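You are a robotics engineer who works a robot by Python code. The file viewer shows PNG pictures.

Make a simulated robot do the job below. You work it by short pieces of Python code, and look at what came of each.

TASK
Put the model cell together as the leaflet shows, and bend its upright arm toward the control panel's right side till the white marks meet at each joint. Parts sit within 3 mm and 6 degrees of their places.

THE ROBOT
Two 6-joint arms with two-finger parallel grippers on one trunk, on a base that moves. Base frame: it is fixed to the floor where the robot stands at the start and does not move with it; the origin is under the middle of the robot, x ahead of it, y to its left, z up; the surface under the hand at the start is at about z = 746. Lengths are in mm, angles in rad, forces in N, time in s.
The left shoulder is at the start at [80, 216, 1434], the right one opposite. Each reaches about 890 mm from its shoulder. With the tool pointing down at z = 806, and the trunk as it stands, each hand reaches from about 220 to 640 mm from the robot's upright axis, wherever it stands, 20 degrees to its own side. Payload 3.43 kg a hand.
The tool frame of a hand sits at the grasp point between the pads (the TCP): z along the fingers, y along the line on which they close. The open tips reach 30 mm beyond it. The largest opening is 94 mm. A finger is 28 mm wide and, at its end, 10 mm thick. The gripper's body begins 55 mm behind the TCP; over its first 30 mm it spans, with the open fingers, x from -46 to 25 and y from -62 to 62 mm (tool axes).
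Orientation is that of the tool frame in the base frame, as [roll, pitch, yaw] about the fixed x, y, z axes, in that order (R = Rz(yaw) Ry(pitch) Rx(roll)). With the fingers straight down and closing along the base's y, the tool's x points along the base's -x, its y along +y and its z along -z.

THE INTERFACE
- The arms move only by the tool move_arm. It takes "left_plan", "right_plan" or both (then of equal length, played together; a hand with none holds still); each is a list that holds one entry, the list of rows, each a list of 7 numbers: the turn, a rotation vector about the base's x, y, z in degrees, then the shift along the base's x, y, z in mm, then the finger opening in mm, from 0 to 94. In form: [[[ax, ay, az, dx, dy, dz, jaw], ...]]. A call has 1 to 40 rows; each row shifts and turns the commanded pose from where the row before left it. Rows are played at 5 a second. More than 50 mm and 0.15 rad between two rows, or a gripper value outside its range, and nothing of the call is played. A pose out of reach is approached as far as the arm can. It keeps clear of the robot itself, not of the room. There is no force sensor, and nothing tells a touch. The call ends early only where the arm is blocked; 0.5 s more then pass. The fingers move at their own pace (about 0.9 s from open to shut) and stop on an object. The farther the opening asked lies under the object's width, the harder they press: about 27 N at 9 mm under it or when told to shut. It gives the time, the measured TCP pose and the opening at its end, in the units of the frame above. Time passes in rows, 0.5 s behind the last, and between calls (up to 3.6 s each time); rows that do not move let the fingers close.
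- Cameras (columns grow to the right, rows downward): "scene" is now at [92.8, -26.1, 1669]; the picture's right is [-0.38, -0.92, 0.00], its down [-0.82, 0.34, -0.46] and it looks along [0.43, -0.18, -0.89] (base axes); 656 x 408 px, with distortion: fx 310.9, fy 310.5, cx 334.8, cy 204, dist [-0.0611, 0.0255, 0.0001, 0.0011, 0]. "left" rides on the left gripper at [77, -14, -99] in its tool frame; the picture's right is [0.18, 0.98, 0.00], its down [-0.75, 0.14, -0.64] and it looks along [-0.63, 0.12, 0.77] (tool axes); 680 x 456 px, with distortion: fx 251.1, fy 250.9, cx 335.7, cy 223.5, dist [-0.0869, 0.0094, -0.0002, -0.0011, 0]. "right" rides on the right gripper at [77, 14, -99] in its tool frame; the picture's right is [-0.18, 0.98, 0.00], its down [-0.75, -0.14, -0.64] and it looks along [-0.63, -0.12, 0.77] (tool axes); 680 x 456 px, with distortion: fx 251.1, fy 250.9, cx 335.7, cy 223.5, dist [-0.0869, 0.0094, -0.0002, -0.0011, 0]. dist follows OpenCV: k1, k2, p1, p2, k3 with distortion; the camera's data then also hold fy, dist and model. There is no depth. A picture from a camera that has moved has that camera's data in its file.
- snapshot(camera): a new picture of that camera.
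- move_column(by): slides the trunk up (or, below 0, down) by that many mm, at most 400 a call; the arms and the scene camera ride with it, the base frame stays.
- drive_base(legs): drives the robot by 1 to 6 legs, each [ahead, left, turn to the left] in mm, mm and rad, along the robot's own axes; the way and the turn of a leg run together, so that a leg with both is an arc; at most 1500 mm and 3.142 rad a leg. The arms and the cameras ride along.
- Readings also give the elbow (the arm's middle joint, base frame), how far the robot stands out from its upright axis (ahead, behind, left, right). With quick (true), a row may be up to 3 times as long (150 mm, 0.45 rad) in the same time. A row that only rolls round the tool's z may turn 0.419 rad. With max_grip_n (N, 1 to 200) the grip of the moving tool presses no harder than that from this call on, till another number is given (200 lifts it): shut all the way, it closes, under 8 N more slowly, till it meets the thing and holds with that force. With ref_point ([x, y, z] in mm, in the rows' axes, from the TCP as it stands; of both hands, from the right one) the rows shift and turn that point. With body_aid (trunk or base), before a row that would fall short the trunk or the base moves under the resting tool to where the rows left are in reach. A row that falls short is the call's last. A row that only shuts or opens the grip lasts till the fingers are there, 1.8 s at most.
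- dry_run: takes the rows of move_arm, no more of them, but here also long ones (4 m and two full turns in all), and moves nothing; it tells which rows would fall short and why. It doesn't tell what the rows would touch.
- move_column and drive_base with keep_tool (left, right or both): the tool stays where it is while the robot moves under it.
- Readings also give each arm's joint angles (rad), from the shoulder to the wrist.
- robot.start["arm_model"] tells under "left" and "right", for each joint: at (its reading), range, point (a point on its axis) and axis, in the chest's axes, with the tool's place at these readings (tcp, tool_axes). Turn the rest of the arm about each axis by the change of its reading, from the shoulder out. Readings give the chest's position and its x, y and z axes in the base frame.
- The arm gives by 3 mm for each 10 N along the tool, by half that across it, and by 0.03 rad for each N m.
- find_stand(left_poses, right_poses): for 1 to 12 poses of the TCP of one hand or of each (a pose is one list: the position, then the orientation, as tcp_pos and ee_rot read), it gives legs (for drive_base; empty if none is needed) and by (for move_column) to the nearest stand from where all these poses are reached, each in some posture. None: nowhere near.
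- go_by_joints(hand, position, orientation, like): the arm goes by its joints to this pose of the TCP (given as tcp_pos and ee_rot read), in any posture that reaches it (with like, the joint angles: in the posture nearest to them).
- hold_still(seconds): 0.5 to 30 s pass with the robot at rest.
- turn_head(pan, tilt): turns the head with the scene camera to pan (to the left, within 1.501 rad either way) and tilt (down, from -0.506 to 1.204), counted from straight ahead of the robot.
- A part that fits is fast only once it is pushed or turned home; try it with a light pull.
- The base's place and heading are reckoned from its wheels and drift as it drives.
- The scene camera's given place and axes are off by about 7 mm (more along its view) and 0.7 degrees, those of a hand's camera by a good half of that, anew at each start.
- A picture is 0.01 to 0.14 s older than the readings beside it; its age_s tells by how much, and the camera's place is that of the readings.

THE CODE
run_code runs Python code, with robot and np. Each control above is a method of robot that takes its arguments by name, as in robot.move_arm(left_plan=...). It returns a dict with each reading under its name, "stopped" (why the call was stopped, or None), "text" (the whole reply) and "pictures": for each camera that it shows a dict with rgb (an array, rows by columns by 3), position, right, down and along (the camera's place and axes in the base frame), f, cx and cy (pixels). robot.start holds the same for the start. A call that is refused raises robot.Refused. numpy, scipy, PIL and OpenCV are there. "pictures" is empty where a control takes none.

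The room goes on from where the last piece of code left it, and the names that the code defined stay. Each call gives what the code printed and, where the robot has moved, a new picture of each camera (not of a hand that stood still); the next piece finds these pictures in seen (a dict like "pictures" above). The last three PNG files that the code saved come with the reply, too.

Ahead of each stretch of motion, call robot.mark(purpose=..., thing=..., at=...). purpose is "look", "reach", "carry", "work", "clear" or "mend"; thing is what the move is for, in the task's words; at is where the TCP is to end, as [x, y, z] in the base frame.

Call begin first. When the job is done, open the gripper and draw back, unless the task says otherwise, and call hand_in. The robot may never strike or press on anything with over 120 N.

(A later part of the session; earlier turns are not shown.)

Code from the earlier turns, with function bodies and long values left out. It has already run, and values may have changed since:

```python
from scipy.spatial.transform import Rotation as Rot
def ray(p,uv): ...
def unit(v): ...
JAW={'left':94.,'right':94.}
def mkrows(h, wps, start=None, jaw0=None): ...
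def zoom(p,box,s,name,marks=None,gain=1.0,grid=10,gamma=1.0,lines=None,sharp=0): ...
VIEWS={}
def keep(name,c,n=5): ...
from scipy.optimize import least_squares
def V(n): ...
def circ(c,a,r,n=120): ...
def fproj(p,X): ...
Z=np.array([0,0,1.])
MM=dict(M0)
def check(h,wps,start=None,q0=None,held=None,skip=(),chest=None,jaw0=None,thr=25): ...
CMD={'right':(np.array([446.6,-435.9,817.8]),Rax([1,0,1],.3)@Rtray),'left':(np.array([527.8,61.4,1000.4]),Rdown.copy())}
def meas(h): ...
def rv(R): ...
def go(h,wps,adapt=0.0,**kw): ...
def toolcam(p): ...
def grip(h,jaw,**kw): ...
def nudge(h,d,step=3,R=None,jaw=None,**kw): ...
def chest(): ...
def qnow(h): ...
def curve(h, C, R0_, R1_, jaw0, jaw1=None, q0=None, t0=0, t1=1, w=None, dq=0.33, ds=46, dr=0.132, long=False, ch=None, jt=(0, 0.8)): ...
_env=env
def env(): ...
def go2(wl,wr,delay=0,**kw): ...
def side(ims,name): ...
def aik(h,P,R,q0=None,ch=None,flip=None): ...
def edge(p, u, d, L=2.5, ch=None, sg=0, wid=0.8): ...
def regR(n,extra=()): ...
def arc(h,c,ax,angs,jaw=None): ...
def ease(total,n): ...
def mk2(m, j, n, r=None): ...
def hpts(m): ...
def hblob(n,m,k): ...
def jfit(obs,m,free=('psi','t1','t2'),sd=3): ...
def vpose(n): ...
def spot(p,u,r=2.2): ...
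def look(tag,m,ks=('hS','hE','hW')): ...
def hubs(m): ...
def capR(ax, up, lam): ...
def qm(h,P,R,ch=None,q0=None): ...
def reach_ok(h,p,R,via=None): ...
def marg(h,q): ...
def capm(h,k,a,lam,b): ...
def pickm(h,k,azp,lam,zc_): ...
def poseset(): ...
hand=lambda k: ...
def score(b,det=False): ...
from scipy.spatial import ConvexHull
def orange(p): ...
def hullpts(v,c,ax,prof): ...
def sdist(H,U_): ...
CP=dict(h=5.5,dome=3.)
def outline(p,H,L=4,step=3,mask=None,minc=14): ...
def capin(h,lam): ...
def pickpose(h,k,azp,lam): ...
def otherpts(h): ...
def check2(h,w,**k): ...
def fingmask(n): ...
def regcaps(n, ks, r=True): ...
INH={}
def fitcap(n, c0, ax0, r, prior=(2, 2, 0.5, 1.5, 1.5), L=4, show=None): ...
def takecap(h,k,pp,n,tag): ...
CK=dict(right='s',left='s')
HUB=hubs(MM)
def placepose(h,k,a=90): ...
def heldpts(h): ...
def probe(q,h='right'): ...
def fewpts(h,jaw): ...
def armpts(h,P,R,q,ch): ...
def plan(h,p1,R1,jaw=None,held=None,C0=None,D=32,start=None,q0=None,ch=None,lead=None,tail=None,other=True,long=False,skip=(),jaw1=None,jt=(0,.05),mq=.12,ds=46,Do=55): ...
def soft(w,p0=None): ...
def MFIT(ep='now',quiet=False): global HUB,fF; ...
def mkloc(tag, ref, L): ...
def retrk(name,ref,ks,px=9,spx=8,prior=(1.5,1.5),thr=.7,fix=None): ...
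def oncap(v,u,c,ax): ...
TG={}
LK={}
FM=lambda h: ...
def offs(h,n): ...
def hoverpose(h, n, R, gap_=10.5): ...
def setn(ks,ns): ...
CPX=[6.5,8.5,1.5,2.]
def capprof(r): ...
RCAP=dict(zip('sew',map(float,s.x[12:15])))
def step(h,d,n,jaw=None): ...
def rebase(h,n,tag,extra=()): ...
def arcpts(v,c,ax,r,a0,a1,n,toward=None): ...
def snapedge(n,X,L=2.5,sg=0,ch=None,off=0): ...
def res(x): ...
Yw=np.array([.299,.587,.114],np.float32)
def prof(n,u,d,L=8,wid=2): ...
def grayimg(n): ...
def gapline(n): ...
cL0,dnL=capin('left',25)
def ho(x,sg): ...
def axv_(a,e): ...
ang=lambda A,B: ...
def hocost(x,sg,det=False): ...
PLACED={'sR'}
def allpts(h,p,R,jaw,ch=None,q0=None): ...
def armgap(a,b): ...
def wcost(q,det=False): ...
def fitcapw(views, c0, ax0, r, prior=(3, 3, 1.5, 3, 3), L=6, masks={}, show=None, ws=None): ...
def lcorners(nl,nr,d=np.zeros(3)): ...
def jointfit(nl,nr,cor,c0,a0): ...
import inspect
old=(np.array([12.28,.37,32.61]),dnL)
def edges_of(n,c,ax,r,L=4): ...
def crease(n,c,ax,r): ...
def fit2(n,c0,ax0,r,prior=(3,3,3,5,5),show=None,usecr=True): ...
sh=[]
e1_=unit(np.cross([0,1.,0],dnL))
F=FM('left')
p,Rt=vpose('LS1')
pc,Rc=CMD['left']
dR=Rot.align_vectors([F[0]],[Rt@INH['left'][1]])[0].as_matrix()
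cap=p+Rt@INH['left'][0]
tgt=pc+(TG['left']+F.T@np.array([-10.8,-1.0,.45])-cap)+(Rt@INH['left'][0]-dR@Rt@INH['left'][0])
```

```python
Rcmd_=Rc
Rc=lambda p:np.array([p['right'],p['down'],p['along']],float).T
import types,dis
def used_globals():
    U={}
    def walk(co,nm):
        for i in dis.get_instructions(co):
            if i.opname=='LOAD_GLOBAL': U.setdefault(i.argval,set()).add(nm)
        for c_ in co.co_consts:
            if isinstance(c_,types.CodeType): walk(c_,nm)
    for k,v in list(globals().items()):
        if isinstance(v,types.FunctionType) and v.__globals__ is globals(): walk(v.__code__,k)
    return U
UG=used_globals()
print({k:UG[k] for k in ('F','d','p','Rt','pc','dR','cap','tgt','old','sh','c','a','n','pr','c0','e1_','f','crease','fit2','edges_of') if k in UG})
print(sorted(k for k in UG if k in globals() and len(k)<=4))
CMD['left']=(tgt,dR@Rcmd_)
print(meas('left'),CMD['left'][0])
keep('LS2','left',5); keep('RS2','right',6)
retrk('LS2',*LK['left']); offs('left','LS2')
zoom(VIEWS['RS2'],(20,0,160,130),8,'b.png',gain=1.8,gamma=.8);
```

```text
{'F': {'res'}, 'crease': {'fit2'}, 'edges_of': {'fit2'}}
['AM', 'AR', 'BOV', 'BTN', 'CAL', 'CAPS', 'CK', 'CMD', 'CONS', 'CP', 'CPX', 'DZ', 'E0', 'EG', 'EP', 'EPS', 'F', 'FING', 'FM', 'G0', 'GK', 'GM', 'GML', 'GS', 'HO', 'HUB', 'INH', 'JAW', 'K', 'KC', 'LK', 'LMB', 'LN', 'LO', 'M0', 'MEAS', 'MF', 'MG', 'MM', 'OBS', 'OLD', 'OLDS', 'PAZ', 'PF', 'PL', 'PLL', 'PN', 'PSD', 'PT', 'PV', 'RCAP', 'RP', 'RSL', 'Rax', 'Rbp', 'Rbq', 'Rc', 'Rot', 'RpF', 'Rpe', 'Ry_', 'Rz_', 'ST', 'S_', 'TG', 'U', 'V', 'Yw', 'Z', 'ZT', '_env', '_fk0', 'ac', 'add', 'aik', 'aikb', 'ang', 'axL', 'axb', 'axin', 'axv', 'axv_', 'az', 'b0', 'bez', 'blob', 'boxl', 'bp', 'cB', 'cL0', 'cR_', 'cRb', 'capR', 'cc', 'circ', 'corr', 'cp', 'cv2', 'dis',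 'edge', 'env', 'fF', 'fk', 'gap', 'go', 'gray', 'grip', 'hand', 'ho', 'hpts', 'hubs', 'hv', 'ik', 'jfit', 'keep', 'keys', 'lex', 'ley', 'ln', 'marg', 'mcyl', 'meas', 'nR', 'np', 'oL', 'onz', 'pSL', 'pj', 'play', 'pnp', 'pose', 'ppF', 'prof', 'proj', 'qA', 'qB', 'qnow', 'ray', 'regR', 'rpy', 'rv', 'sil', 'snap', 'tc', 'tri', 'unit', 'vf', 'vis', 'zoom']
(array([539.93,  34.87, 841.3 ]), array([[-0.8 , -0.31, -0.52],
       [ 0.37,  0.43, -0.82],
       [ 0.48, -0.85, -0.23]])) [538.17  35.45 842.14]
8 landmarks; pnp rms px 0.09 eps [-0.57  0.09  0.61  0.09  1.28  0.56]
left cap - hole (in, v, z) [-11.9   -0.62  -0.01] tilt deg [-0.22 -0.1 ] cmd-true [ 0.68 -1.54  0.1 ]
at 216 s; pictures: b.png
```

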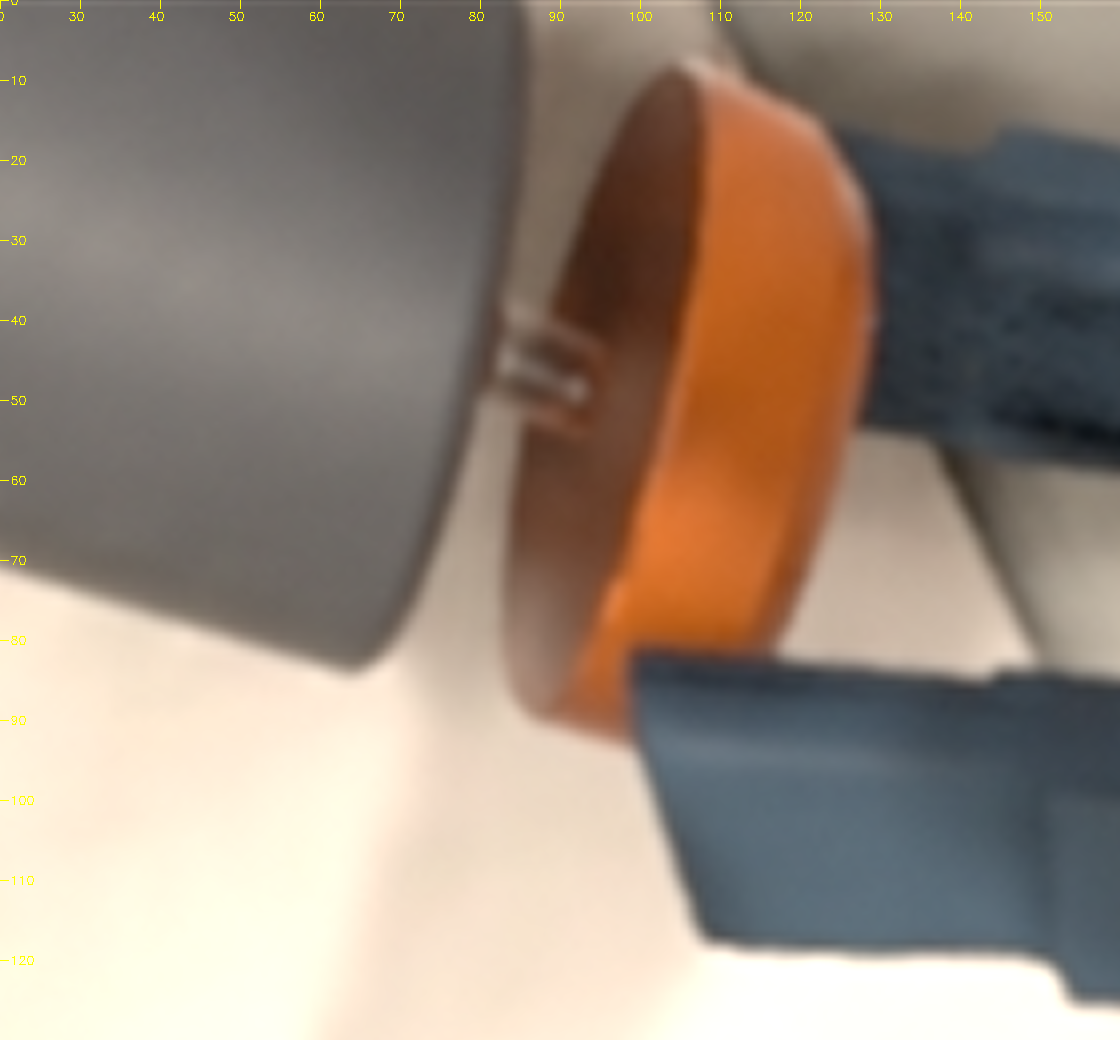

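```python
print({k:round(float(v),2) for k,v in MM.items()})
def tangdist(n,uvs,c,ax):
    v=V(n); out=[]
    for u in uvs:
        o,d=ray(v,u); nn=unit(np.cross(d,ax)); out.append(((o-c)@nn))
    return np.array(out),nn
def sidecheck(n):
    p=VIEWS[n]; c,ax=TG['left'],FM('left')[0]
    hubp=[edge(p,(u,71.2+(u-20)*.298),(-.28,1),2.5) for u in range(5,60,6)]
    d,nn=tangdist(n,hubp,c,ax); print('hub',d,FM('left')@nn)
    return d
sidecheck('RS2')
def _f():
    p=VIEWS['RS2']; c,ax=TG['left'],FM('left')[0]
    lo=[edge(p,(u,89.7+(u-87)*.29),(-.28,1),2.) for u in(89,91,93,95)]; up=[edge(p,(u,7.5+(u-107)*.5),(.45,-1),2.) for u in(109,111,113,115,117)]
    print(np.array(lo),np.array(up)); 
    for x in(lo,up):
        d,nn=tangdist('RS2',x,c,ax); print(d,FM('left')@nn)
    pg=[edge(p,(u,39+(u-84)*.4),(.35,-1),2.) for u in(84,86,90,92)]; pg2=[edge(p,(u,50+(u-84)*.4),(-.35,1),2.) for u in(83,85,89,91)]
    print(tangdist('RS2',pg,c,ax)[0],tangdist('RS2',pg2,c,ax)[0])
    zoom(p,(0,0,160,130),7,'b.png',gain=1.8,gamma=.8,marks=lo+up+pg+pg2)
_f()
```

```text
{'bx': 480.58, 'by': -12.88, 'psi': -53.96, 'z1': 839.62, 'L1': 125.21, 'L2': 105.2, 'L3': 34.86, 't1': 29.73, 't2': 74.73, 't3': -15.3, 'rB': 34.74, 'zB': 795.0, 'rS': 28.24, 'rE': 24.82, 'rW': 20.3, 'rU': 17.33, 'rF': 14.34, 'rH': 14.4, 'a1': 29.48, 'a0': -30.77, 'b0': -73.78, 'c0': -73.42, 'c1': -29.99, 'd1': 12.14, 'e1': 10.61, 'e0': -24.43, 'f0': -60.58, 'tU': -52.58, 'tF': -7.68, 'tH': -45.3, 'rh': 5.1, 'capS': 1.0}
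hub [-26.51 -26.55 -26.51 -26.49 -26.44 -26.44 -26.44 -26.36 -26.4  -26.37] [-0.   -0.96 -0.29]
[[88.94 90.49]
 [90.94 91.07]
 [92.92 91.71]
 [94.93 92.27]] [[108.1   10.51]
 [111.48   8.44]
 [113.23   9.98]
 [115.11  11.25]
 [117.06  12.37]]
[-25.33 -25.3  -25.32 -25.26] [ 0.   -0.96 -0.29]
[28.69 30.86 30.52 30.36 30.31] [ 0.   -1.   -0.07]
[4.96 4.86 6.54 6.5 ] [-1.19 -0.88 -2.01 -2.09]
at 216 s; pictures: b.png
```

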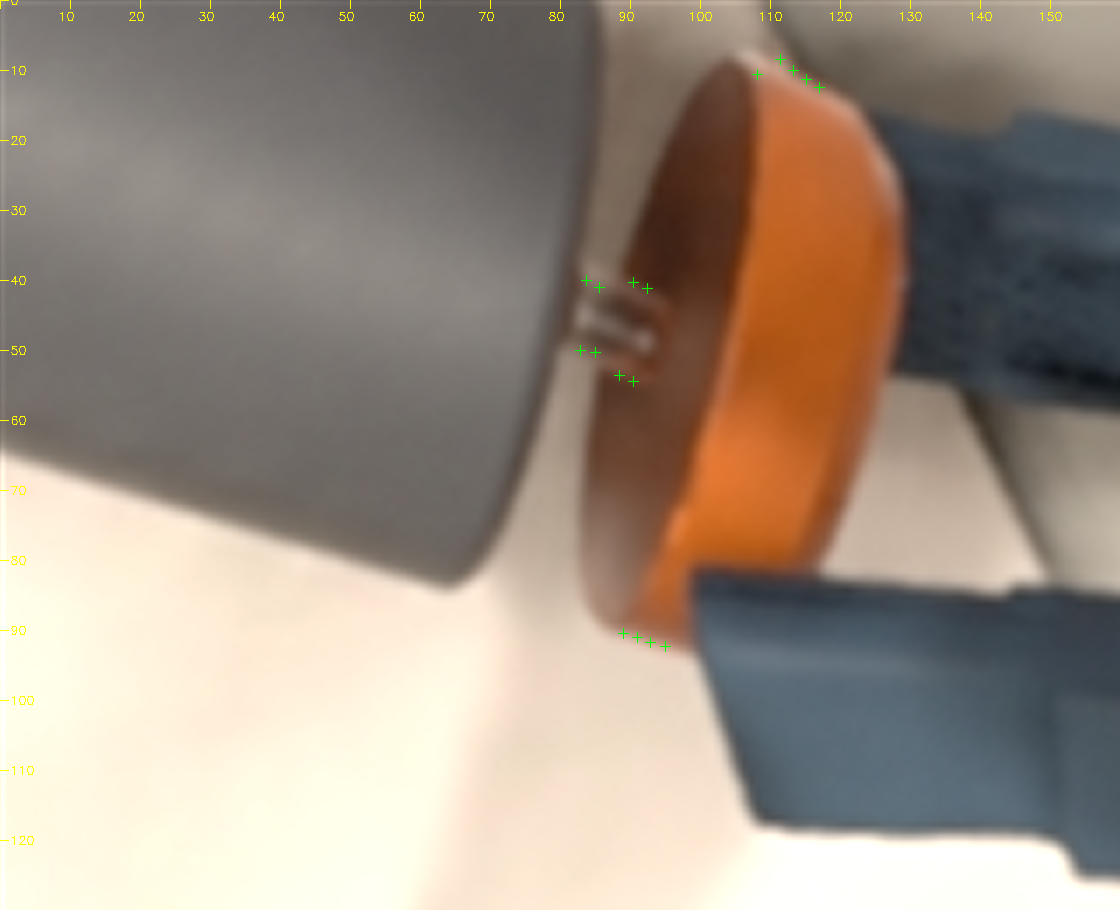

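```python
robot.mark(purpose='work',thing='large cap: press its peg into the left end of the shoulder joint',at=[float(x) for x in CMD['left'][0]+FM('left')[0]*11])
nudge('left',FM('left').T@np.array([7.5,-.1,.4]),step=1.9)
keep('LS3','left',5); keep('RS3','right',6)
retrk('LS3',*LK['left']); offs('left','LS3')
zoom(VIEWS['RS3'],(0,0,160,130),7,'b.png',gain=1.8,gamma=.8);
```

```text
left at [534.03  30.64 841.93] err [ 1.99 -0.48 -0.61] rot err [0.13 0.13 0.05] gap 54.1 q [0.019, 0.271, 0.0, 0.698, 1.293, -1.564, -0.101] t 216.8 chest z 1437.3
8 landmarks; pnp rms px 0.08 eps [-0.36 -0.24  0.67  0.43  1.85 -0.3 ]
left cap - hole (in, v, z) [-4.75 -0.8   0.55] tilt deg [-0.21 -0.07] cmd-true [ 1.03 -1.46 -0.03]
at 217 s; pictures: scene, left, b.png
```

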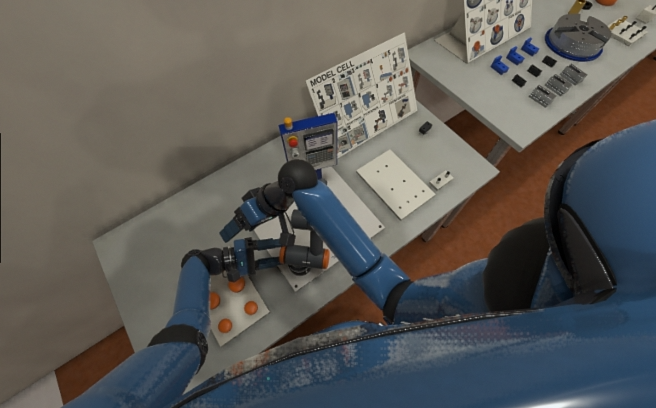

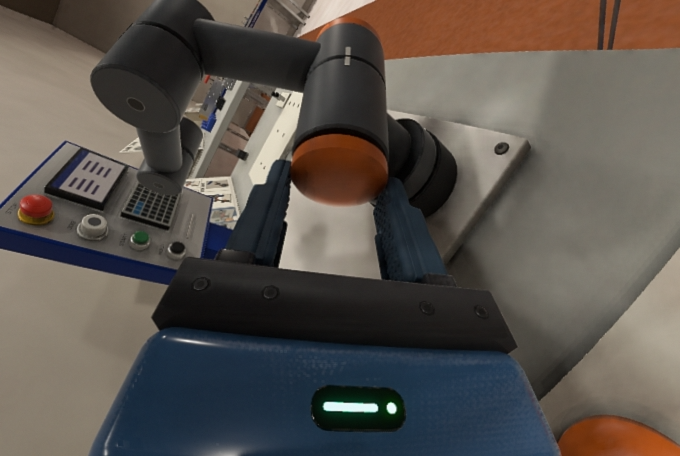

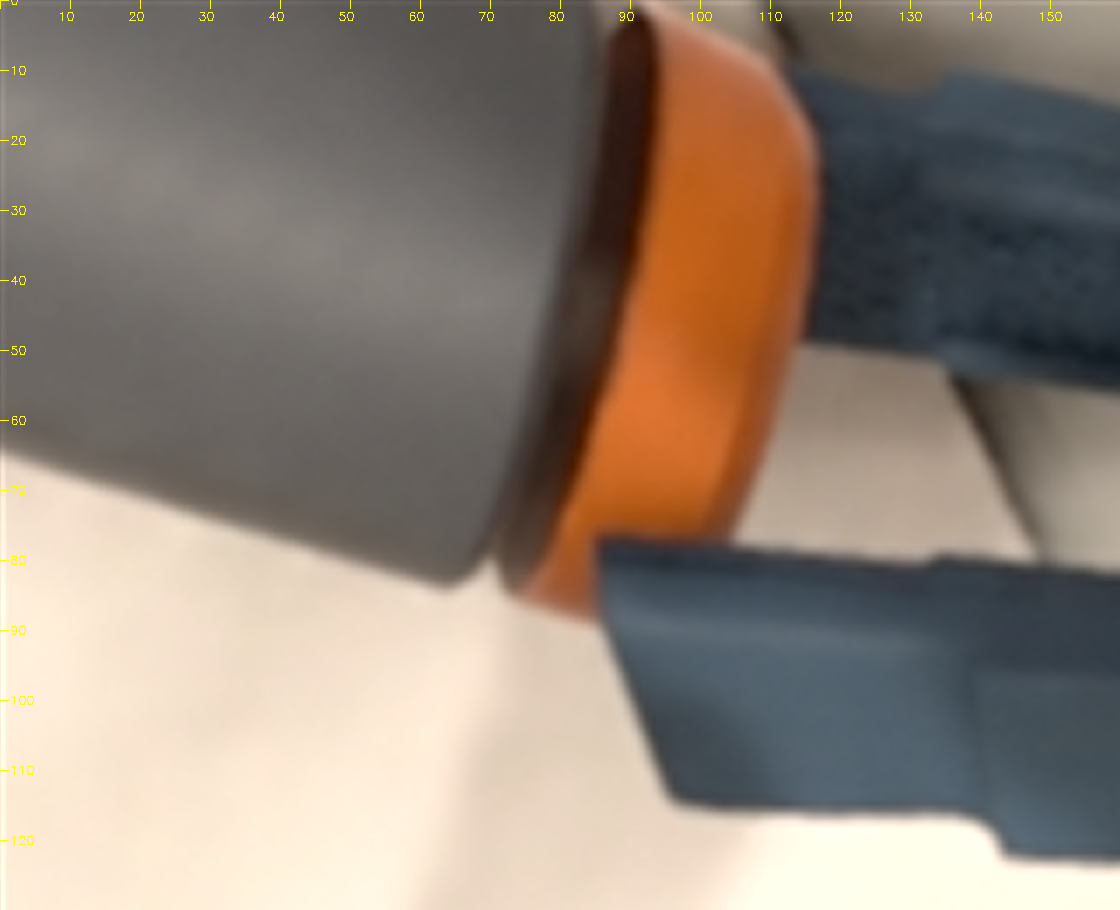

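```python
def pressvec(h,ax,Fn):
    z=CMD[h][1][:,2]; return Fn*(.15*ax+.15*(z@ax)*z)
def _f():
    ax=FM('left')[0]; p0=CMD['left'][0]; s=p0+ax*3.4; SEAT['left']=s
    go('left',[(s,None,None,1.8),(s+pressvec('left',ax,31),None,None,2.2)])
    keep('LS4','left',5); keep('RS4','right',6)
    retrk('LS4',*LK['left']); offs('left','LS4'); fit2('LS4',*INH['left'],RCAP['s'],(3,.01,3,3,3))
    zoom(VIEWS['RS4'],(0,0,160,130),7,'b.png',gain=1.8,gamma=.8)
SEAT={}
_f()
```

```text
left at [530.86  28.66 841.54] err [ 7.49  5.74 -0.03] rot err [-0.02  0.23  0.44] gap 54.1 q [0.007, 0.253, 0.0, 0.728, 1.304, -1.552, -0.086] t 218.3 chest z 1438.1
8 landmarks; pnp rms px 0.12 eps [-1.34  0.01 -0.05  0.05  1.44 -0.91]
left cap - hole (in, v, z) [-1.37 -0.99  0.69] tilt deg [0.2  0.12] cmd-true [ 9.47  0.5  -1.02]
LS4 81 39 rms px 0.52 shift [ 0.8  -0.   -0.38  0.5   0.08] cap at [11.85  0.42 31.91]
at 218 s; pictures: scene, b.png
```

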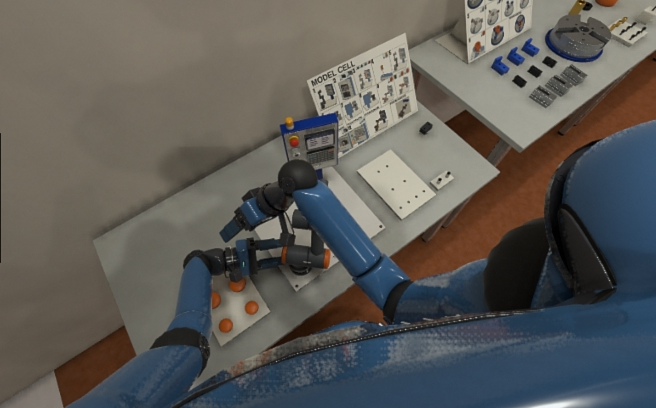

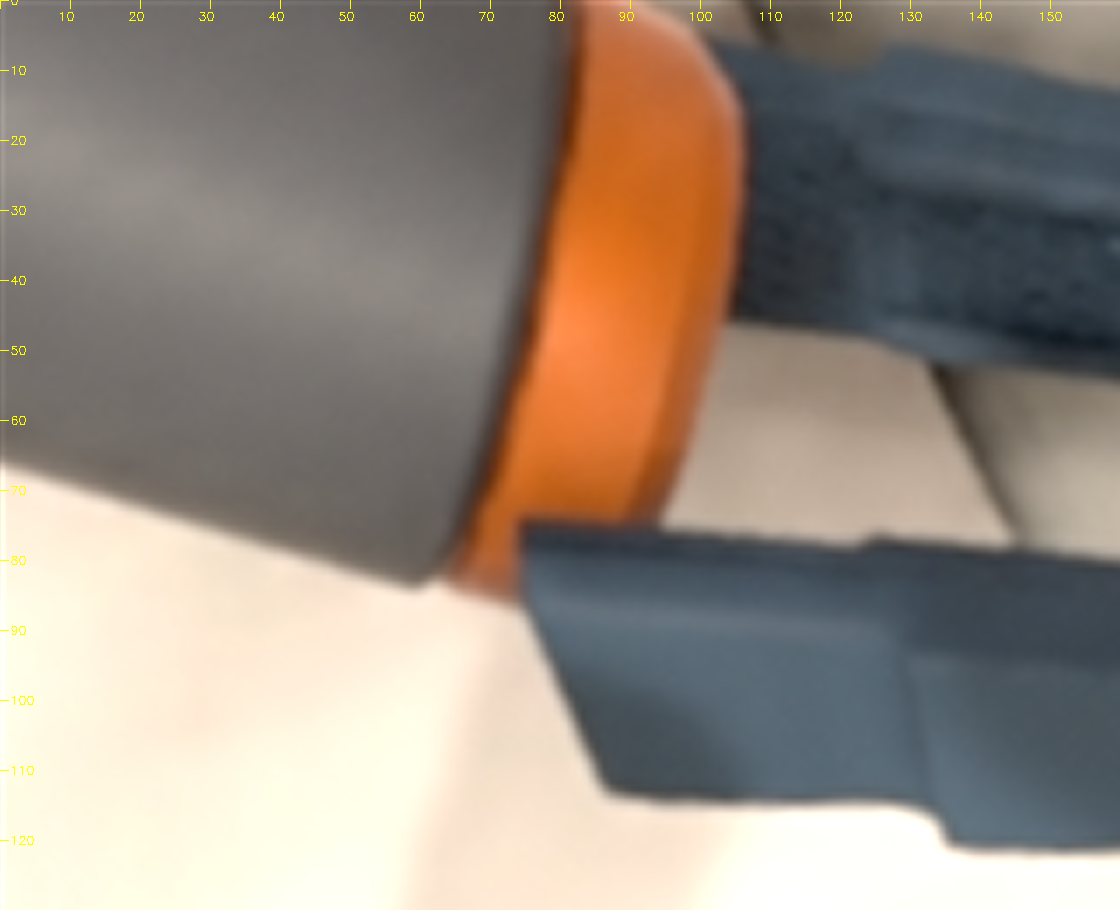

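```python
def _f():
    ax=FM('left')[0]; s=SEAT['left']+FM('left').T@np.array([-.3,-.3,0])
    robot.mark(purpose='clear',thing='large cap on the left end of the shoulder joint',at=[float(x) for x in s])
    go('left',[(s+pressvec('left',ax,7),None,None,3.3),(s+pressvec('left',ax,4),None,66,50),(None,None,66,50)][:2])
    keep('LS5','left',5); keep('RS5','right',6)
    retrk('LS5',*LK['left']); offs('left','LS5')
    side([zoom(VIEWS['RS5'],(0,0,160,130),4,None,gain=1.8,gamma=.8),zoom(VIEWS['LS5'],(260,90,420,220),4,None,gain=1.5)],'b.png')
_f()
```

```text
left at [529.3   29.01 841.74] err [ 0.71  0.27 -0.67] rot err [0.08 0.26 0.37] gap 65.9 q [0.012, 0.253, 0.0, 0.724, 1.302, -1.555, -0.091] t 219.9 chest z 1437.4
8 landmarks; pnp rms px 0.12 eps [-1.2   0.11  0.89 -0.2   0.15 -0.68]
left cap - hole (in, v, z) [-0.3  -1.41  0.4 ] tilt deg [0.13 0.12] cmd-true [ 0.75 -0.75  0.1 ]
at 220 s; pictures: scene, left, b.png
```

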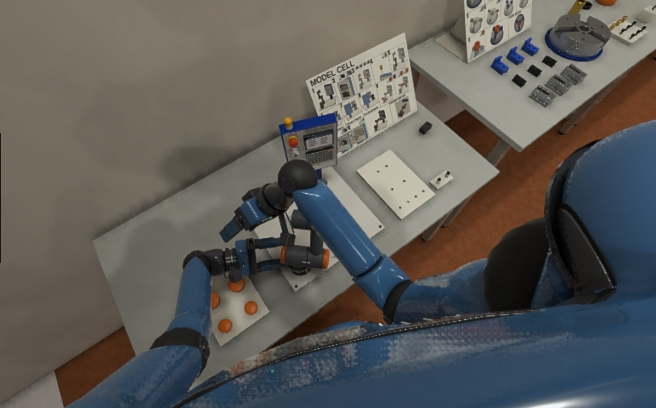

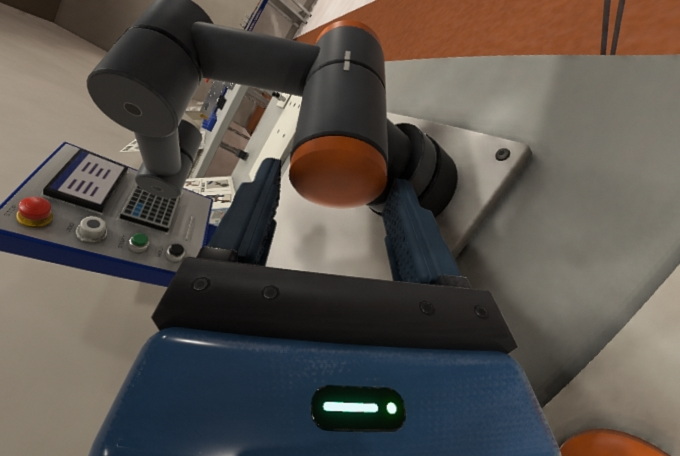

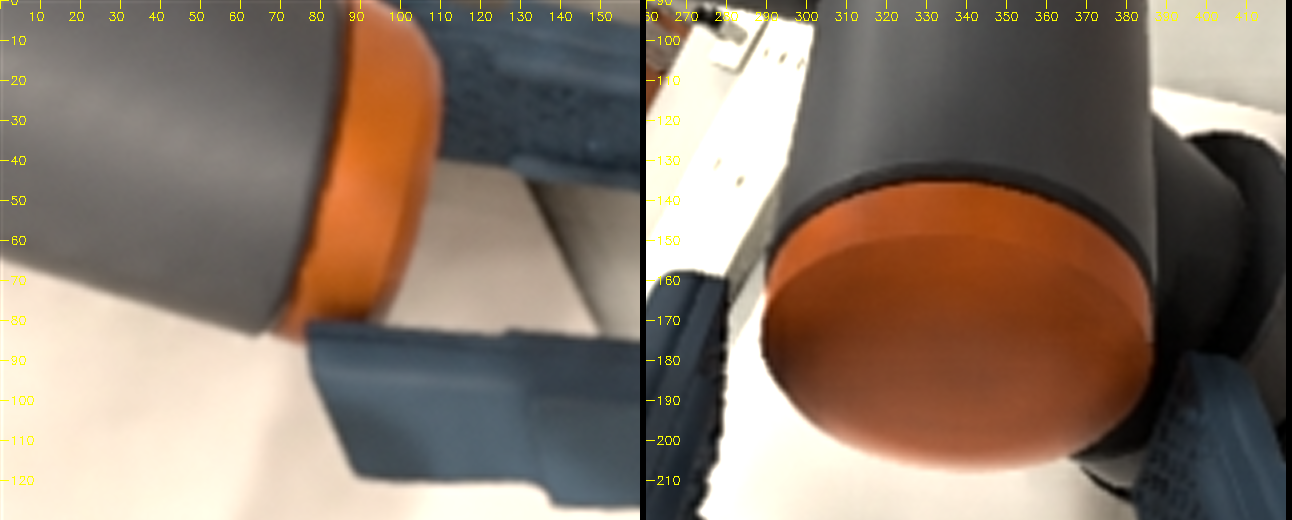

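```python
PLACED.add('sL')
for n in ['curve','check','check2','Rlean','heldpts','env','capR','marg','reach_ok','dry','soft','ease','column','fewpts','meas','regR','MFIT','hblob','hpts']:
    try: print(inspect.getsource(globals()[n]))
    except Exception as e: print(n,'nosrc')
print(HUB,CK,CMD)
```

```text
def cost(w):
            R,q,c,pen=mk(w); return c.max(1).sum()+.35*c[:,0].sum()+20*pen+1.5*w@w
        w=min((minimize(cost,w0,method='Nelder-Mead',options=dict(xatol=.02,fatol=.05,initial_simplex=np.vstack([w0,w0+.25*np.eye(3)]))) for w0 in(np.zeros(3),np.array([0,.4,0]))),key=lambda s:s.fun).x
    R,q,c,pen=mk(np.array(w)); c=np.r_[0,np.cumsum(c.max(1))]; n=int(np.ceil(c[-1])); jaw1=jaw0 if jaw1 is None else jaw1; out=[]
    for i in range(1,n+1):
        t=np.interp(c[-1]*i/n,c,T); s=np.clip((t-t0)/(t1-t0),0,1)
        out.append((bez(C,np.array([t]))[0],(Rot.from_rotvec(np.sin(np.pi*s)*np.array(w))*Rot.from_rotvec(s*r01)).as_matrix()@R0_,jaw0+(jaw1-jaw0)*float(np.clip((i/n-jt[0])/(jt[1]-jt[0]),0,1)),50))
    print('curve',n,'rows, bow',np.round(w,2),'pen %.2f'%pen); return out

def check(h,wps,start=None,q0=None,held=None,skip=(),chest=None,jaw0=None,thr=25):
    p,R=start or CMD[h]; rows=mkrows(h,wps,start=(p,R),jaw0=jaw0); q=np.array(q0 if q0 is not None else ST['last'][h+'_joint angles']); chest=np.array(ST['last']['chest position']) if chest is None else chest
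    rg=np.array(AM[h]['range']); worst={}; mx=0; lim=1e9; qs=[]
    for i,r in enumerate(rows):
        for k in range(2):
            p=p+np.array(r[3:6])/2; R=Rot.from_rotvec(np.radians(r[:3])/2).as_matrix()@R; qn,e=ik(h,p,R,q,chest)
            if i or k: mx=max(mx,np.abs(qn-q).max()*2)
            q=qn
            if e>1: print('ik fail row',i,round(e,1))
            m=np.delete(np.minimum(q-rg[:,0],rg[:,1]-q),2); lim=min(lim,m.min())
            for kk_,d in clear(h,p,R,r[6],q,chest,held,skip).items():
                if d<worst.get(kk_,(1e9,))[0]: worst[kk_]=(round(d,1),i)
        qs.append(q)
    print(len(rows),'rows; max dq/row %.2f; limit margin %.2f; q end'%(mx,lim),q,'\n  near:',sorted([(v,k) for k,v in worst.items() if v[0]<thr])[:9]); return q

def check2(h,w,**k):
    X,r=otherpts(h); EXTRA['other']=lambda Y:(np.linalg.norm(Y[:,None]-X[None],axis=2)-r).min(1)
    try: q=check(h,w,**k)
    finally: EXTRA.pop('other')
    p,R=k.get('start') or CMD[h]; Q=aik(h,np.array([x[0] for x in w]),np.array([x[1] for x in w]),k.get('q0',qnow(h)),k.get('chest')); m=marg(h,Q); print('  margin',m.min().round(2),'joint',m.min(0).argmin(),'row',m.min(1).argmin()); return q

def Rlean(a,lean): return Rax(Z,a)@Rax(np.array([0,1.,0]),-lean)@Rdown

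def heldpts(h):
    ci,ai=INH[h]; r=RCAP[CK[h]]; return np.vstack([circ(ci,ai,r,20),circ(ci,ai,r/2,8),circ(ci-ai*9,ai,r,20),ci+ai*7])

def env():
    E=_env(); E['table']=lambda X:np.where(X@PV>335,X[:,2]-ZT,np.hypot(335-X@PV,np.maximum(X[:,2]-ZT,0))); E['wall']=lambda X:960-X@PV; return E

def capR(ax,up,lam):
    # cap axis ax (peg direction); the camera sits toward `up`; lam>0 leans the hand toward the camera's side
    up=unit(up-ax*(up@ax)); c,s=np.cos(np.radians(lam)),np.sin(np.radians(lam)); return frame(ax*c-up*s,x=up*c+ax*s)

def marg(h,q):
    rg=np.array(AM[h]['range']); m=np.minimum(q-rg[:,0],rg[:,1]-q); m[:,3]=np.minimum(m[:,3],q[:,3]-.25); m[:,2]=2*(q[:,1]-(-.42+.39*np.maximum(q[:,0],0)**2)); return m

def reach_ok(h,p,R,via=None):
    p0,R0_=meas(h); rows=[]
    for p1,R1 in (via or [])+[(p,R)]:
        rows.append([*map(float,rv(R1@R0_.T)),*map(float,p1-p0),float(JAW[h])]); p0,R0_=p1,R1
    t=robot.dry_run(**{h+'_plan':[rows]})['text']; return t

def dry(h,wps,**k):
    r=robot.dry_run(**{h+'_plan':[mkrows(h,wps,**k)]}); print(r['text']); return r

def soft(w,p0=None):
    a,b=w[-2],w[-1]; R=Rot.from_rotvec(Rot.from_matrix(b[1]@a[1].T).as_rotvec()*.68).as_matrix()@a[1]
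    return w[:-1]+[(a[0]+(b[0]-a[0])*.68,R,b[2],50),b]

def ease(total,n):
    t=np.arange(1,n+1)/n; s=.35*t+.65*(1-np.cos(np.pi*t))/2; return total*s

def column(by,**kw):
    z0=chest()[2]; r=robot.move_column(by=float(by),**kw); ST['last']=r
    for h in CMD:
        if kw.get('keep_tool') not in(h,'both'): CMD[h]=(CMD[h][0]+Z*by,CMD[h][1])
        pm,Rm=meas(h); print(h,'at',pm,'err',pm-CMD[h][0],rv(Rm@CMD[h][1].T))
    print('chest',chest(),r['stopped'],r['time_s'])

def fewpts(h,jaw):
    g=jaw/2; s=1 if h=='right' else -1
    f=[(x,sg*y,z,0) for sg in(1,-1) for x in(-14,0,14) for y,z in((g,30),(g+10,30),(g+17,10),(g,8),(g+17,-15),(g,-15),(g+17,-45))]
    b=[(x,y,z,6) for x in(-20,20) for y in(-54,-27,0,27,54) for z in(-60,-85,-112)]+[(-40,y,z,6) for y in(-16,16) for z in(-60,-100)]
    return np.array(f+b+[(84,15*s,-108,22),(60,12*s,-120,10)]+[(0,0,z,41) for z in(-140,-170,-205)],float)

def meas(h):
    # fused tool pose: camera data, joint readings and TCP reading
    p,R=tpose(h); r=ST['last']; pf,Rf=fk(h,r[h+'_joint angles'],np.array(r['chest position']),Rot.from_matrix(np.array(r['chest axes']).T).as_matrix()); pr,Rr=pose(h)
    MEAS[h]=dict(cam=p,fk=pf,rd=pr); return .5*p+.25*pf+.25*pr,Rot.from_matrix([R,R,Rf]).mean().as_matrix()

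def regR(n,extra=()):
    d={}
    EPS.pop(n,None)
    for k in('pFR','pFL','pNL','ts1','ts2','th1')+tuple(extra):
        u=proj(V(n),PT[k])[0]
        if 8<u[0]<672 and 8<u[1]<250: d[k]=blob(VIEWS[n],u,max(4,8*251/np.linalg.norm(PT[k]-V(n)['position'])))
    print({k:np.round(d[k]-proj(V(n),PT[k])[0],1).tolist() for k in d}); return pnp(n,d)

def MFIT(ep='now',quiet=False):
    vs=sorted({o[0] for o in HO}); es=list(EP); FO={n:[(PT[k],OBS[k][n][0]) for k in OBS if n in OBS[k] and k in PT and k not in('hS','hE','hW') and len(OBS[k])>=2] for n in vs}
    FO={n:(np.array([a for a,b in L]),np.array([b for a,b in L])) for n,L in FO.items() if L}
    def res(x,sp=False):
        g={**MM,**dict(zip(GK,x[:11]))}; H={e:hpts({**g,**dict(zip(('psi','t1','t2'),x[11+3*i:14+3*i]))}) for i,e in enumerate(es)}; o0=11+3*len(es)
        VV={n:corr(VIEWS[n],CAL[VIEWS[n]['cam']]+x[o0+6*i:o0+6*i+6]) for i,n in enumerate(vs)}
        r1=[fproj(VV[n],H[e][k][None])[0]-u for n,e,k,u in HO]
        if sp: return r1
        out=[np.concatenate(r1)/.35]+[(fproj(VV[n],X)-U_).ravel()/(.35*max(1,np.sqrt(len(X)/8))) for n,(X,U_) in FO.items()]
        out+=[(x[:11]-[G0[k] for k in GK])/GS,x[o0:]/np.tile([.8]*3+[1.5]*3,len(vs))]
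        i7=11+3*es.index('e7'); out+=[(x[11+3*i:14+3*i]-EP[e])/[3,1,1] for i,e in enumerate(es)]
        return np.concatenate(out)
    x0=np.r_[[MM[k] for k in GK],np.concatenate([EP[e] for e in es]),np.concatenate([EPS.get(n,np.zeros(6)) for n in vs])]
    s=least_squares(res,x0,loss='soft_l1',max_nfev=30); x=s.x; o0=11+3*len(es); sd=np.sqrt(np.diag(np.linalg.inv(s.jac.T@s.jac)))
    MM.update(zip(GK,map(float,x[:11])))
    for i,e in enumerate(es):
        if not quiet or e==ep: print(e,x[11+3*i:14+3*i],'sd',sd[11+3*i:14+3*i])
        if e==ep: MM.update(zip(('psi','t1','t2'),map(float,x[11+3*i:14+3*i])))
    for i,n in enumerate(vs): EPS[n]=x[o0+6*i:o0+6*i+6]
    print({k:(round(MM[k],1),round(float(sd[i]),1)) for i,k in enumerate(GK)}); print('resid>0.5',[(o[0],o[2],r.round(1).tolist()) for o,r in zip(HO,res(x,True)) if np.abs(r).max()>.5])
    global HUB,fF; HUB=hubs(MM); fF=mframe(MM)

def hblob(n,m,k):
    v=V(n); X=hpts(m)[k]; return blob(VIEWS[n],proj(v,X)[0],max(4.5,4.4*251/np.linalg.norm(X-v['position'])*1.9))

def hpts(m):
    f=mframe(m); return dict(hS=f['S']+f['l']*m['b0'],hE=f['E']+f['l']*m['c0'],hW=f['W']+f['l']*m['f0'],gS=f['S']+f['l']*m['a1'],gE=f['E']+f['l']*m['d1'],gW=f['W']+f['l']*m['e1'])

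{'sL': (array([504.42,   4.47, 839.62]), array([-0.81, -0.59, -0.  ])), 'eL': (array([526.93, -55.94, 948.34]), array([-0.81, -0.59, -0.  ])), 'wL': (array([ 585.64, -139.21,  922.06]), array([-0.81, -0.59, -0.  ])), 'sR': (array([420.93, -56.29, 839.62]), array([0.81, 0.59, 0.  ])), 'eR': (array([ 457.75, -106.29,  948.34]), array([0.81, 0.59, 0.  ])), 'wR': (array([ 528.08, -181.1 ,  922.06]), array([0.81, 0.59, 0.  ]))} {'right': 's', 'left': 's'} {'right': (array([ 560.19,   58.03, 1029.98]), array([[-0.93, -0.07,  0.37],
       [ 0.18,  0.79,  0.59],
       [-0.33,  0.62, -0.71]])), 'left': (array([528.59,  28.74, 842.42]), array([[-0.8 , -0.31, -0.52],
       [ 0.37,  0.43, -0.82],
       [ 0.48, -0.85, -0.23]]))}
at 220 s; pictures: none, as the robot has not moved
```

```python
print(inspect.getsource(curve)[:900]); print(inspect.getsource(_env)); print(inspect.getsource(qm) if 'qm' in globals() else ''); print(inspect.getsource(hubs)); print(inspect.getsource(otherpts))
from scipy.spatial.distance import cdist
def bodypts(h,p,R,jaw,q0=None,ch=None,held=None):
    ch=chest() if ch is None else ch; q=aik(h,p[None],R[None],qnow(h) if q0 is None else q0,ch); X=fewpts(h,jaw); A,ra=armpts(h,p[None],R[None],q,ch)
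    return np.vstack([X[:,:3]@R.T+p,A[0]]),np.r_[X[:,3],ra],q
def between(a,b):
    return (cdist(a[0],b[0])-a[1][:,None]-b[1][None]).min()
def envd(b,skip=()):
    return sorted((round(float((fn(b[0])-b[1]).min())),k) for k,fn in env().items() if k not in skip)[:3]
def _f():
    for azr in(-10,-25,-40):
        pr,Rr=pickpose('right','e1',azr,0); br=bodypts('right',pr,Rr,66); print('right e1',azr,marg('right',br[2]).min().round(2),br[2],envd(br))
    pr,Rr=pickpose('right','e1',-25,0); br=bodypts('right',pr,Rr,66); br2=bodypts('right',pr+Z*90,Rr,66)
    for azl in(-60,-70,-80,-90,-100):
        pl,Rl=pickpose('left','e2',azl,25); bl=bodypts('left',pl,Rl,62); print('left e2',azl,marg('left',bl[2]).min().round(2),bl[2],envd(bl))
        for back in(110,150,190):
            for side_ in(40,80,120):
                w=pl-Rl[:,2]*back+np.array([.4,.9,0])*side_; b=bodypts('left',w,Rl,62); print('   ',back,side_,w.round(0),marg('left',b[2]).min().round(2),round(min(between(b,br),between(b,br2))),end=';')
            print()
_f()
```

```text
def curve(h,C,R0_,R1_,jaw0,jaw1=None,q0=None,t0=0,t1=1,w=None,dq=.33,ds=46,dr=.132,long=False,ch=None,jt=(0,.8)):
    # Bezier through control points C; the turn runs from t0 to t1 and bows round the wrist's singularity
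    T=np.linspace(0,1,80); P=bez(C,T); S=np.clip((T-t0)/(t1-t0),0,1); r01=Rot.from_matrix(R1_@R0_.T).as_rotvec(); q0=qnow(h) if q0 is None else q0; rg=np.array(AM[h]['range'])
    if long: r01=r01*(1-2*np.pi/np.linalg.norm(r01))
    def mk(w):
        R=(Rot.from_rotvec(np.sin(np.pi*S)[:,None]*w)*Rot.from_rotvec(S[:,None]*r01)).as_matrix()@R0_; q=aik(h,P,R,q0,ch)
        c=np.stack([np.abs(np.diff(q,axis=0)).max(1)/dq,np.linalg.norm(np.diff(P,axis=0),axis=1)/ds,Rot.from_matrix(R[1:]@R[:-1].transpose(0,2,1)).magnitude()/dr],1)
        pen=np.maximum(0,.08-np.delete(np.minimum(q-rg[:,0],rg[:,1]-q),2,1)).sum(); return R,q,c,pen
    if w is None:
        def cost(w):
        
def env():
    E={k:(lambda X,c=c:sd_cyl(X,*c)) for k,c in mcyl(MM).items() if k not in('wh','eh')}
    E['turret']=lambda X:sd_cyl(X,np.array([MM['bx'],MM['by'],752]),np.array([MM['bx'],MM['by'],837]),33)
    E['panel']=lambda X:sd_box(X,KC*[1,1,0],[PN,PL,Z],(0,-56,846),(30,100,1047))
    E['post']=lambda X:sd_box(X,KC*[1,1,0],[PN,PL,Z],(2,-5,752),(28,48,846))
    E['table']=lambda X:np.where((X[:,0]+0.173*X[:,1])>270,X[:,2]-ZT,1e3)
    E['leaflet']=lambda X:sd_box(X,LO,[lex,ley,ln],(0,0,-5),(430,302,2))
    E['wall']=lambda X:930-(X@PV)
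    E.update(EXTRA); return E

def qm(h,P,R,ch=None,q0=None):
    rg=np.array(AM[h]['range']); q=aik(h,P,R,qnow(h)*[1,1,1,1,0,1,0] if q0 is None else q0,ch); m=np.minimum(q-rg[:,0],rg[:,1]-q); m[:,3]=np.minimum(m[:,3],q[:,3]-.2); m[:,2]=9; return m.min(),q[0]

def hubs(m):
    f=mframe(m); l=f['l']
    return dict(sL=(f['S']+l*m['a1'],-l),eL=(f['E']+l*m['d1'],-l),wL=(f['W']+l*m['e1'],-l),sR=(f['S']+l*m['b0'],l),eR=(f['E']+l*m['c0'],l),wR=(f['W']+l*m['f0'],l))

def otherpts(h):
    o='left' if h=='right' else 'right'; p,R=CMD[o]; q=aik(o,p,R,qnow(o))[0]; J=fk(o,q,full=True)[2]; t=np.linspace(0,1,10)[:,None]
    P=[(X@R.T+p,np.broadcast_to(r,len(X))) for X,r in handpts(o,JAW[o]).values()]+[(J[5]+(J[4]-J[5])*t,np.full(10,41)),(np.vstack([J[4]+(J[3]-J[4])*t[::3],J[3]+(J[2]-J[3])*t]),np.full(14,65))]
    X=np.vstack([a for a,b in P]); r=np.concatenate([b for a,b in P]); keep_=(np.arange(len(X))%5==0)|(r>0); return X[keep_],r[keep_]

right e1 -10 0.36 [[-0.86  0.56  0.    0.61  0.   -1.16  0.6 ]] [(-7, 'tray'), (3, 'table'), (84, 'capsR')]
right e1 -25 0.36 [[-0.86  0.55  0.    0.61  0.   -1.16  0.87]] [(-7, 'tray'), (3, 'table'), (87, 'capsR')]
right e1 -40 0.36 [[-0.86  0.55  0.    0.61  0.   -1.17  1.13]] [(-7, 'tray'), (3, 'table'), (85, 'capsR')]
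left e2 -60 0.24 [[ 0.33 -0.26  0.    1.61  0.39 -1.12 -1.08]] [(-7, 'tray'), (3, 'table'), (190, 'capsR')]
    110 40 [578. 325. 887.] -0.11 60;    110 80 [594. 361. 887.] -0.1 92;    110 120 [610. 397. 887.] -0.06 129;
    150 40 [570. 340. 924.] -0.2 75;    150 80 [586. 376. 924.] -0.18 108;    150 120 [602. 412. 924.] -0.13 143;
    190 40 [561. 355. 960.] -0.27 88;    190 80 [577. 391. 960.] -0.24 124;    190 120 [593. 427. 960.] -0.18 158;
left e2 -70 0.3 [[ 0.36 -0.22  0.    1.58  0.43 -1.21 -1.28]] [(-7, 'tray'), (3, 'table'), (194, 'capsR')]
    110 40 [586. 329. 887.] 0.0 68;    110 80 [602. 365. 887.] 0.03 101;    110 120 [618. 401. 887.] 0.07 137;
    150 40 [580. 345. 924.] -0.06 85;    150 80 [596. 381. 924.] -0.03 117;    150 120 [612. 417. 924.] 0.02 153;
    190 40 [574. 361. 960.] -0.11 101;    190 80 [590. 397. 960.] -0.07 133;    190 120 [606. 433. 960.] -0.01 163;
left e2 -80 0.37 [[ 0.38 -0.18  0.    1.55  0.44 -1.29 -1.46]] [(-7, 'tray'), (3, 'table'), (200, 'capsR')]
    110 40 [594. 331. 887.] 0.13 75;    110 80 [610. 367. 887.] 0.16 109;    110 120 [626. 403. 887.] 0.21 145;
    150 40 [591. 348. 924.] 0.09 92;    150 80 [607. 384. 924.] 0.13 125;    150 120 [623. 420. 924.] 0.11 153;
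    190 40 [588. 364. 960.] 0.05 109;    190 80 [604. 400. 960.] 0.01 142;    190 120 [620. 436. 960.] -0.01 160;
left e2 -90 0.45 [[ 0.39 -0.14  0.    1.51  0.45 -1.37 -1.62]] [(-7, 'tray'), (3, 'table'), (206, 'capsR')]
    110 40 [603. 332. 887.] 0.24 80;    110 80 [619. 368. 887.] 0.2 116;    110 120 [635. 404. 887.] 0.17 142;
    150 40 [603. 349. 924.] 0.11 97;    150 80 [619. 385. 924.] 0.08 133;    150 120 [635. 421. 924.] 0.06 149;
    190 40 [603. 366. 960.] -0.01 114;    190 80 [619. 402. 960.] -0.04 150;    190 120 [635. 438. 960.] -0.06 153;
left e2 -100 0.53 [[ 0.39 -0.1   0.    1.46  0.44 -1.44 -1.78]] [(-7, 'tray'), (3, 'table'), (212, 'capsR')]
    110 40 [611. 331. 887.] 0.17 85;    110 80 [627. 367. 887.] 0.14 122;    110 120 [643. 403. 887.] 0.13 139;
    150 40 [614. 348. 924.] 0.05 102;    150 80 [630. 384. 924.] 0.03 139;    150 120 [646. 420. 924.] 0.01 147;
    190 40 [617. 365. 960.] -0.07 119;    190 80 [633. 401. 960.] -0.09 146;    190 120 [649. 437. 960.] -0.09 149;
at 220 s; pictures: none, as the robot has not moved
```

```python
def both(wl,wr,delay=0,ch=None):
    def seq(h,w):
        p,R=CMD[h]; out=[(p,R,JAW[h])]
        for x in mkrows(h,w,start=CMD[h]): p=p+np.array(x[3:6]); R=Rot.from_rotvec(np.radians(x[:3])).as_matrix()@R; out.append((p,R,x[6]))
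        return out
    a,b=seq('left',wl),seq('right',wr)
    if delay>0: a=[a[0]]*delay+a
    if delay<0: b=[b[0]]*(-delay)+b
    n=max(len(a),len(b)); a+=[a[-1]]*(n-len(a)); b+=[b[-1]]*(n-len(b)); ql,qr=qnow('left'),qnow('right'); D=[]
    for x,y in zip(a,b):
        A=bodypts('left',*x,q0=ql,ch=ch); B=bodypts('right',*y,q0=qr,ch=ch); ql,qr=A[2][0],B[2][0]; D.append(round(between(A,B)))
    print('rows',n-1,'between hands',D)
def _f():
    global WL,WR,PWAIT,RE2,PE1,RE1
    pl,RE2=pickpose('left','e2',-90,25); PWAIT=pl-RE2[:,2]*105+np.array([.4,.9,0])*35
    WL=soft(plan('left',PWAIT,RE2,jaw=66,jaw1=60,lead=-FM('left')[0],C0=[CMD['left'][0]-FM('left')[0]*60,[620,160,890],[610,290,890]],other=False,jt=(.4,.9)))
    check('left',WL,skip=('sh',))
    PE1,RE1=pickpose('right','e1',-25,0)
    WR=soft(plan('right',PE1+Z*42,RE1,jaw=66,jaw1=60,tail=-Z,C0=[[565,90,1010],[570,150,950],PE1+Z*110],other=(PWAIT,RE2),jt=(.4,.9)))
    check('right',WR)
    for dl in(-3,-5,-7): both(WL,WR,dl)
_f()
```

```text
plan: length 324 top z 883 margin 0.12 near [(5, 'capsR', 0), (5, 'sA', 0), (5, 'turret', 0), (37, 'tray', 2), (39, 'table', 0)]
curve 16 rows, bow [-0.08 -0.05  0.03] pen 0.00
17 rows; max dq/row 0.14; limit margin 0.12; q end [ 0.64 -0.13  0.    1.8   0.43 -1.75 -1.72] 
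  near: [((9.3, 0), ('finger', 'capsR')), ((21.1, 0), ('finger', 'sA')), ((23.7, 0), ('finger', 'turret'))]
plan: length 231 top z 1030 margin 0.45 near [(35, 'tray', 25), (45, 'table', 25), (55, 'other', 25), (59, 'eB', 3), (80, 'capsR', 12)]
curve 7 rows, bow [0.02 0.04 0.01] pen 0.00
8 rows; max dq/row 0.20; limit margin 0.46; q end [-0.86  0.46  0.    0.91  0.   -1.37  0.87] 
  near: []
rows 17 between hands [62, 74, 75, 76, 49, 21, 8, 4, 1, 2, -2, 0, 4, 20, 40, 59, 72, 78]
rows 17 between hands [62, 74, 75, 76, 80, 86, 63, 33, 7, 7, 6, 7, 8, 20, 40, 59, 72, 78]
rows 17 between hands [62, 74, 75, 76, 80, 86, 93, 103, 73, 53, 31, 22, 25, 37, 47, 59, 72, 78]
at 220 s; pictures: none, as the robot has not moved
```

```python
both(WL,WR,-11)
robot.mark(purpose='reach',thing='medium caps on the tray',at=[float(x) for x in PE1])
go2(WL,WR,delay=-11)
keep('RE1','right',5); keep('LE1','left',4); keep('SE1','scene',5)
regcaps('RE1',['e1','e2','w1','w2']); print(vpose('RE1')[0],CMD['right'][0],PE1)
```

```text
rows 19 between hands [62, 74, 75, 76, 80, 86, 93, 103, 109, 118, 130, 143, 130, 123, 114, 106, 100, 94, 84, 78]
left at [601.52 325.13 881.67] err [ 0.76 -0.23 -1.19] rot err [-0.36  0.23 -0.07] gap 60.9 q [0.639, -0.122, 0.0, 1.787, 0.438, -1.751, -1.721]
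right at [570.66 162.01 827.95] err [-1.39 -1.16  1.25] rot err [ 0.04 -0.54  0.36] gap 59.7 q [-0.859, 0.45, 0.0, 0.935, -0.003, -1.377, 0.866]
t 224.2 None [134.6, 183.9, 1437.4]
{'e1': 70, 'e2': 83, 'w1': 48} rms px 0.21 eps [ 0.44  0.21  0.77 -0.82 -0.47  2.19]
[571.44 161.58 827.64] [572.05 163.17 826.7 ] [572.05 163.17 784.7 ]
at 224 s; pictures: scene, right, left
```

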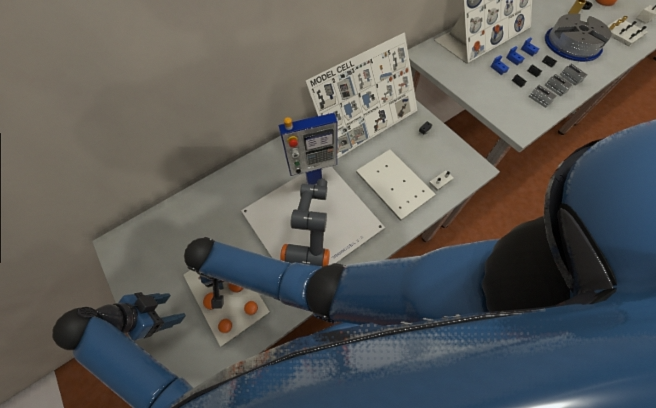

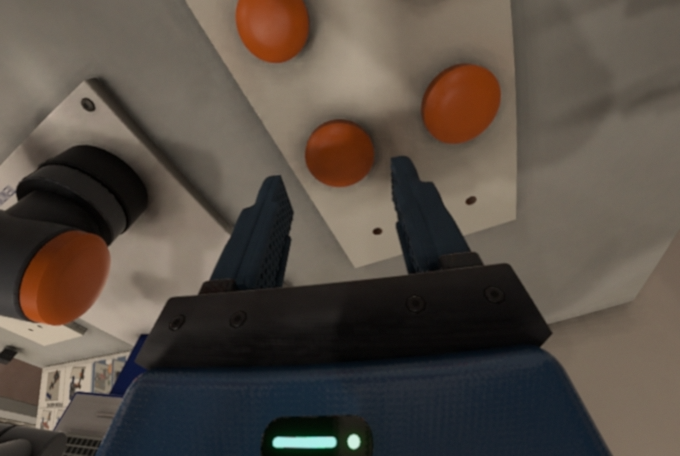

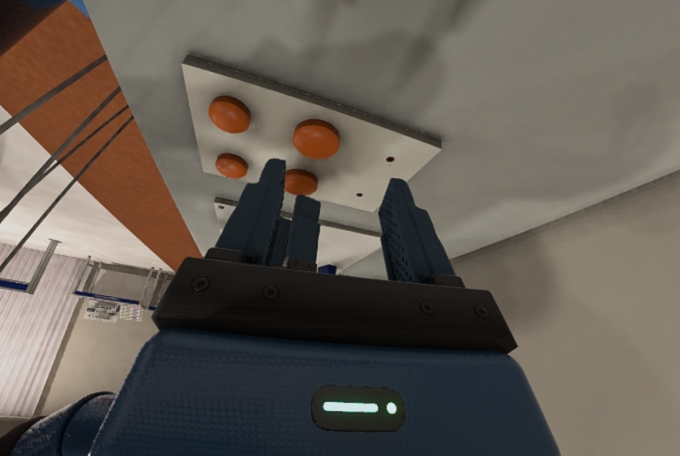

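```python
def _f():
    global C0E1
    C0E1=takecap('right','e1',PE1,'RE1','RE2')
    if abs(C0E1[0][0])<1.8 and abs(C0E1[0][1]-.9)<1.5 and 29.5<C0E1[0][2]<32.8:
        grip('right',34); keep('RE2b','right',5); sh=[]
        fit2('RE2a',*C0E1,RCAP['e'],(3,3,3,.01,.01),show=sh); fit2('RE2b',*C0E1,RCAP['e'],(3,3,3,.01,.01),show=sh); side(sh,'a.png')
_f()
```

```text
right at [572.52 161.96 784.46] err [-0.01 -2.48  0.51] rot err [ 0.02 -0.56  0.33] gap 59.7 q [-0.859, 0.545, 0.0, 0.627, -0.003, -1.161, 0.866] t 225.1 chest z 1437.4
{'w1': 59, 'e1': 57, 'e2': 106} rms px 0.33 eps [ 0.92 -0.81 -0.87 -0.61 -0.08  2.08]
cap in tool before closing [ 0.88  1.24 31.22] [ 0.01 -0.    1.  ] true-target [ 0.33 -0.69 -0.08]
gap 45.2 t 225.9 None
RE2a 86 0 rms px 0.79 shift [-0.07  0.06  0.17  0.   -0.  ] cap at [ 0.81  1.3  31.4 ]
Traceback (most recent call last):
  File "code207", line 7, in <module>
    _f()
    ~~^^
  File "code207", line 6, in _f
    fit2('RE2a',*C0E1,RCAP['e'],(3,3,3,.01,.01),show=sh); fit2('RE2b',*C0E1,RCAP['e'],(3,3,3,.01,.01),show=sh); side(sh,'a.png')
    ~~~~^^^^^^^^^^^^^^^^^^^^^^^^^^^^^^^^^^^^^^^^^^^^^^^^
  File "code196", line 28, in fit2
    if show is not None: show.append(zoom(VIEWS[n],(275,115,405,225),5,None,gain=1.5,marks=np.vstack([O,Cc]),grid=20,lines=[fproj(tc,circ(c-ax*z,ax,r)) for z in(0,CP['h'])]))
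                                                                                           ~~~~~~~~~^^^^^^^^
ValueError: all the input array dimensions except for the concatenation axis must match exactly, but along dimension 1, the array at index 0 has size 2 and the array at index 1 has size 0
at 226 s; pictures: scene, right
```

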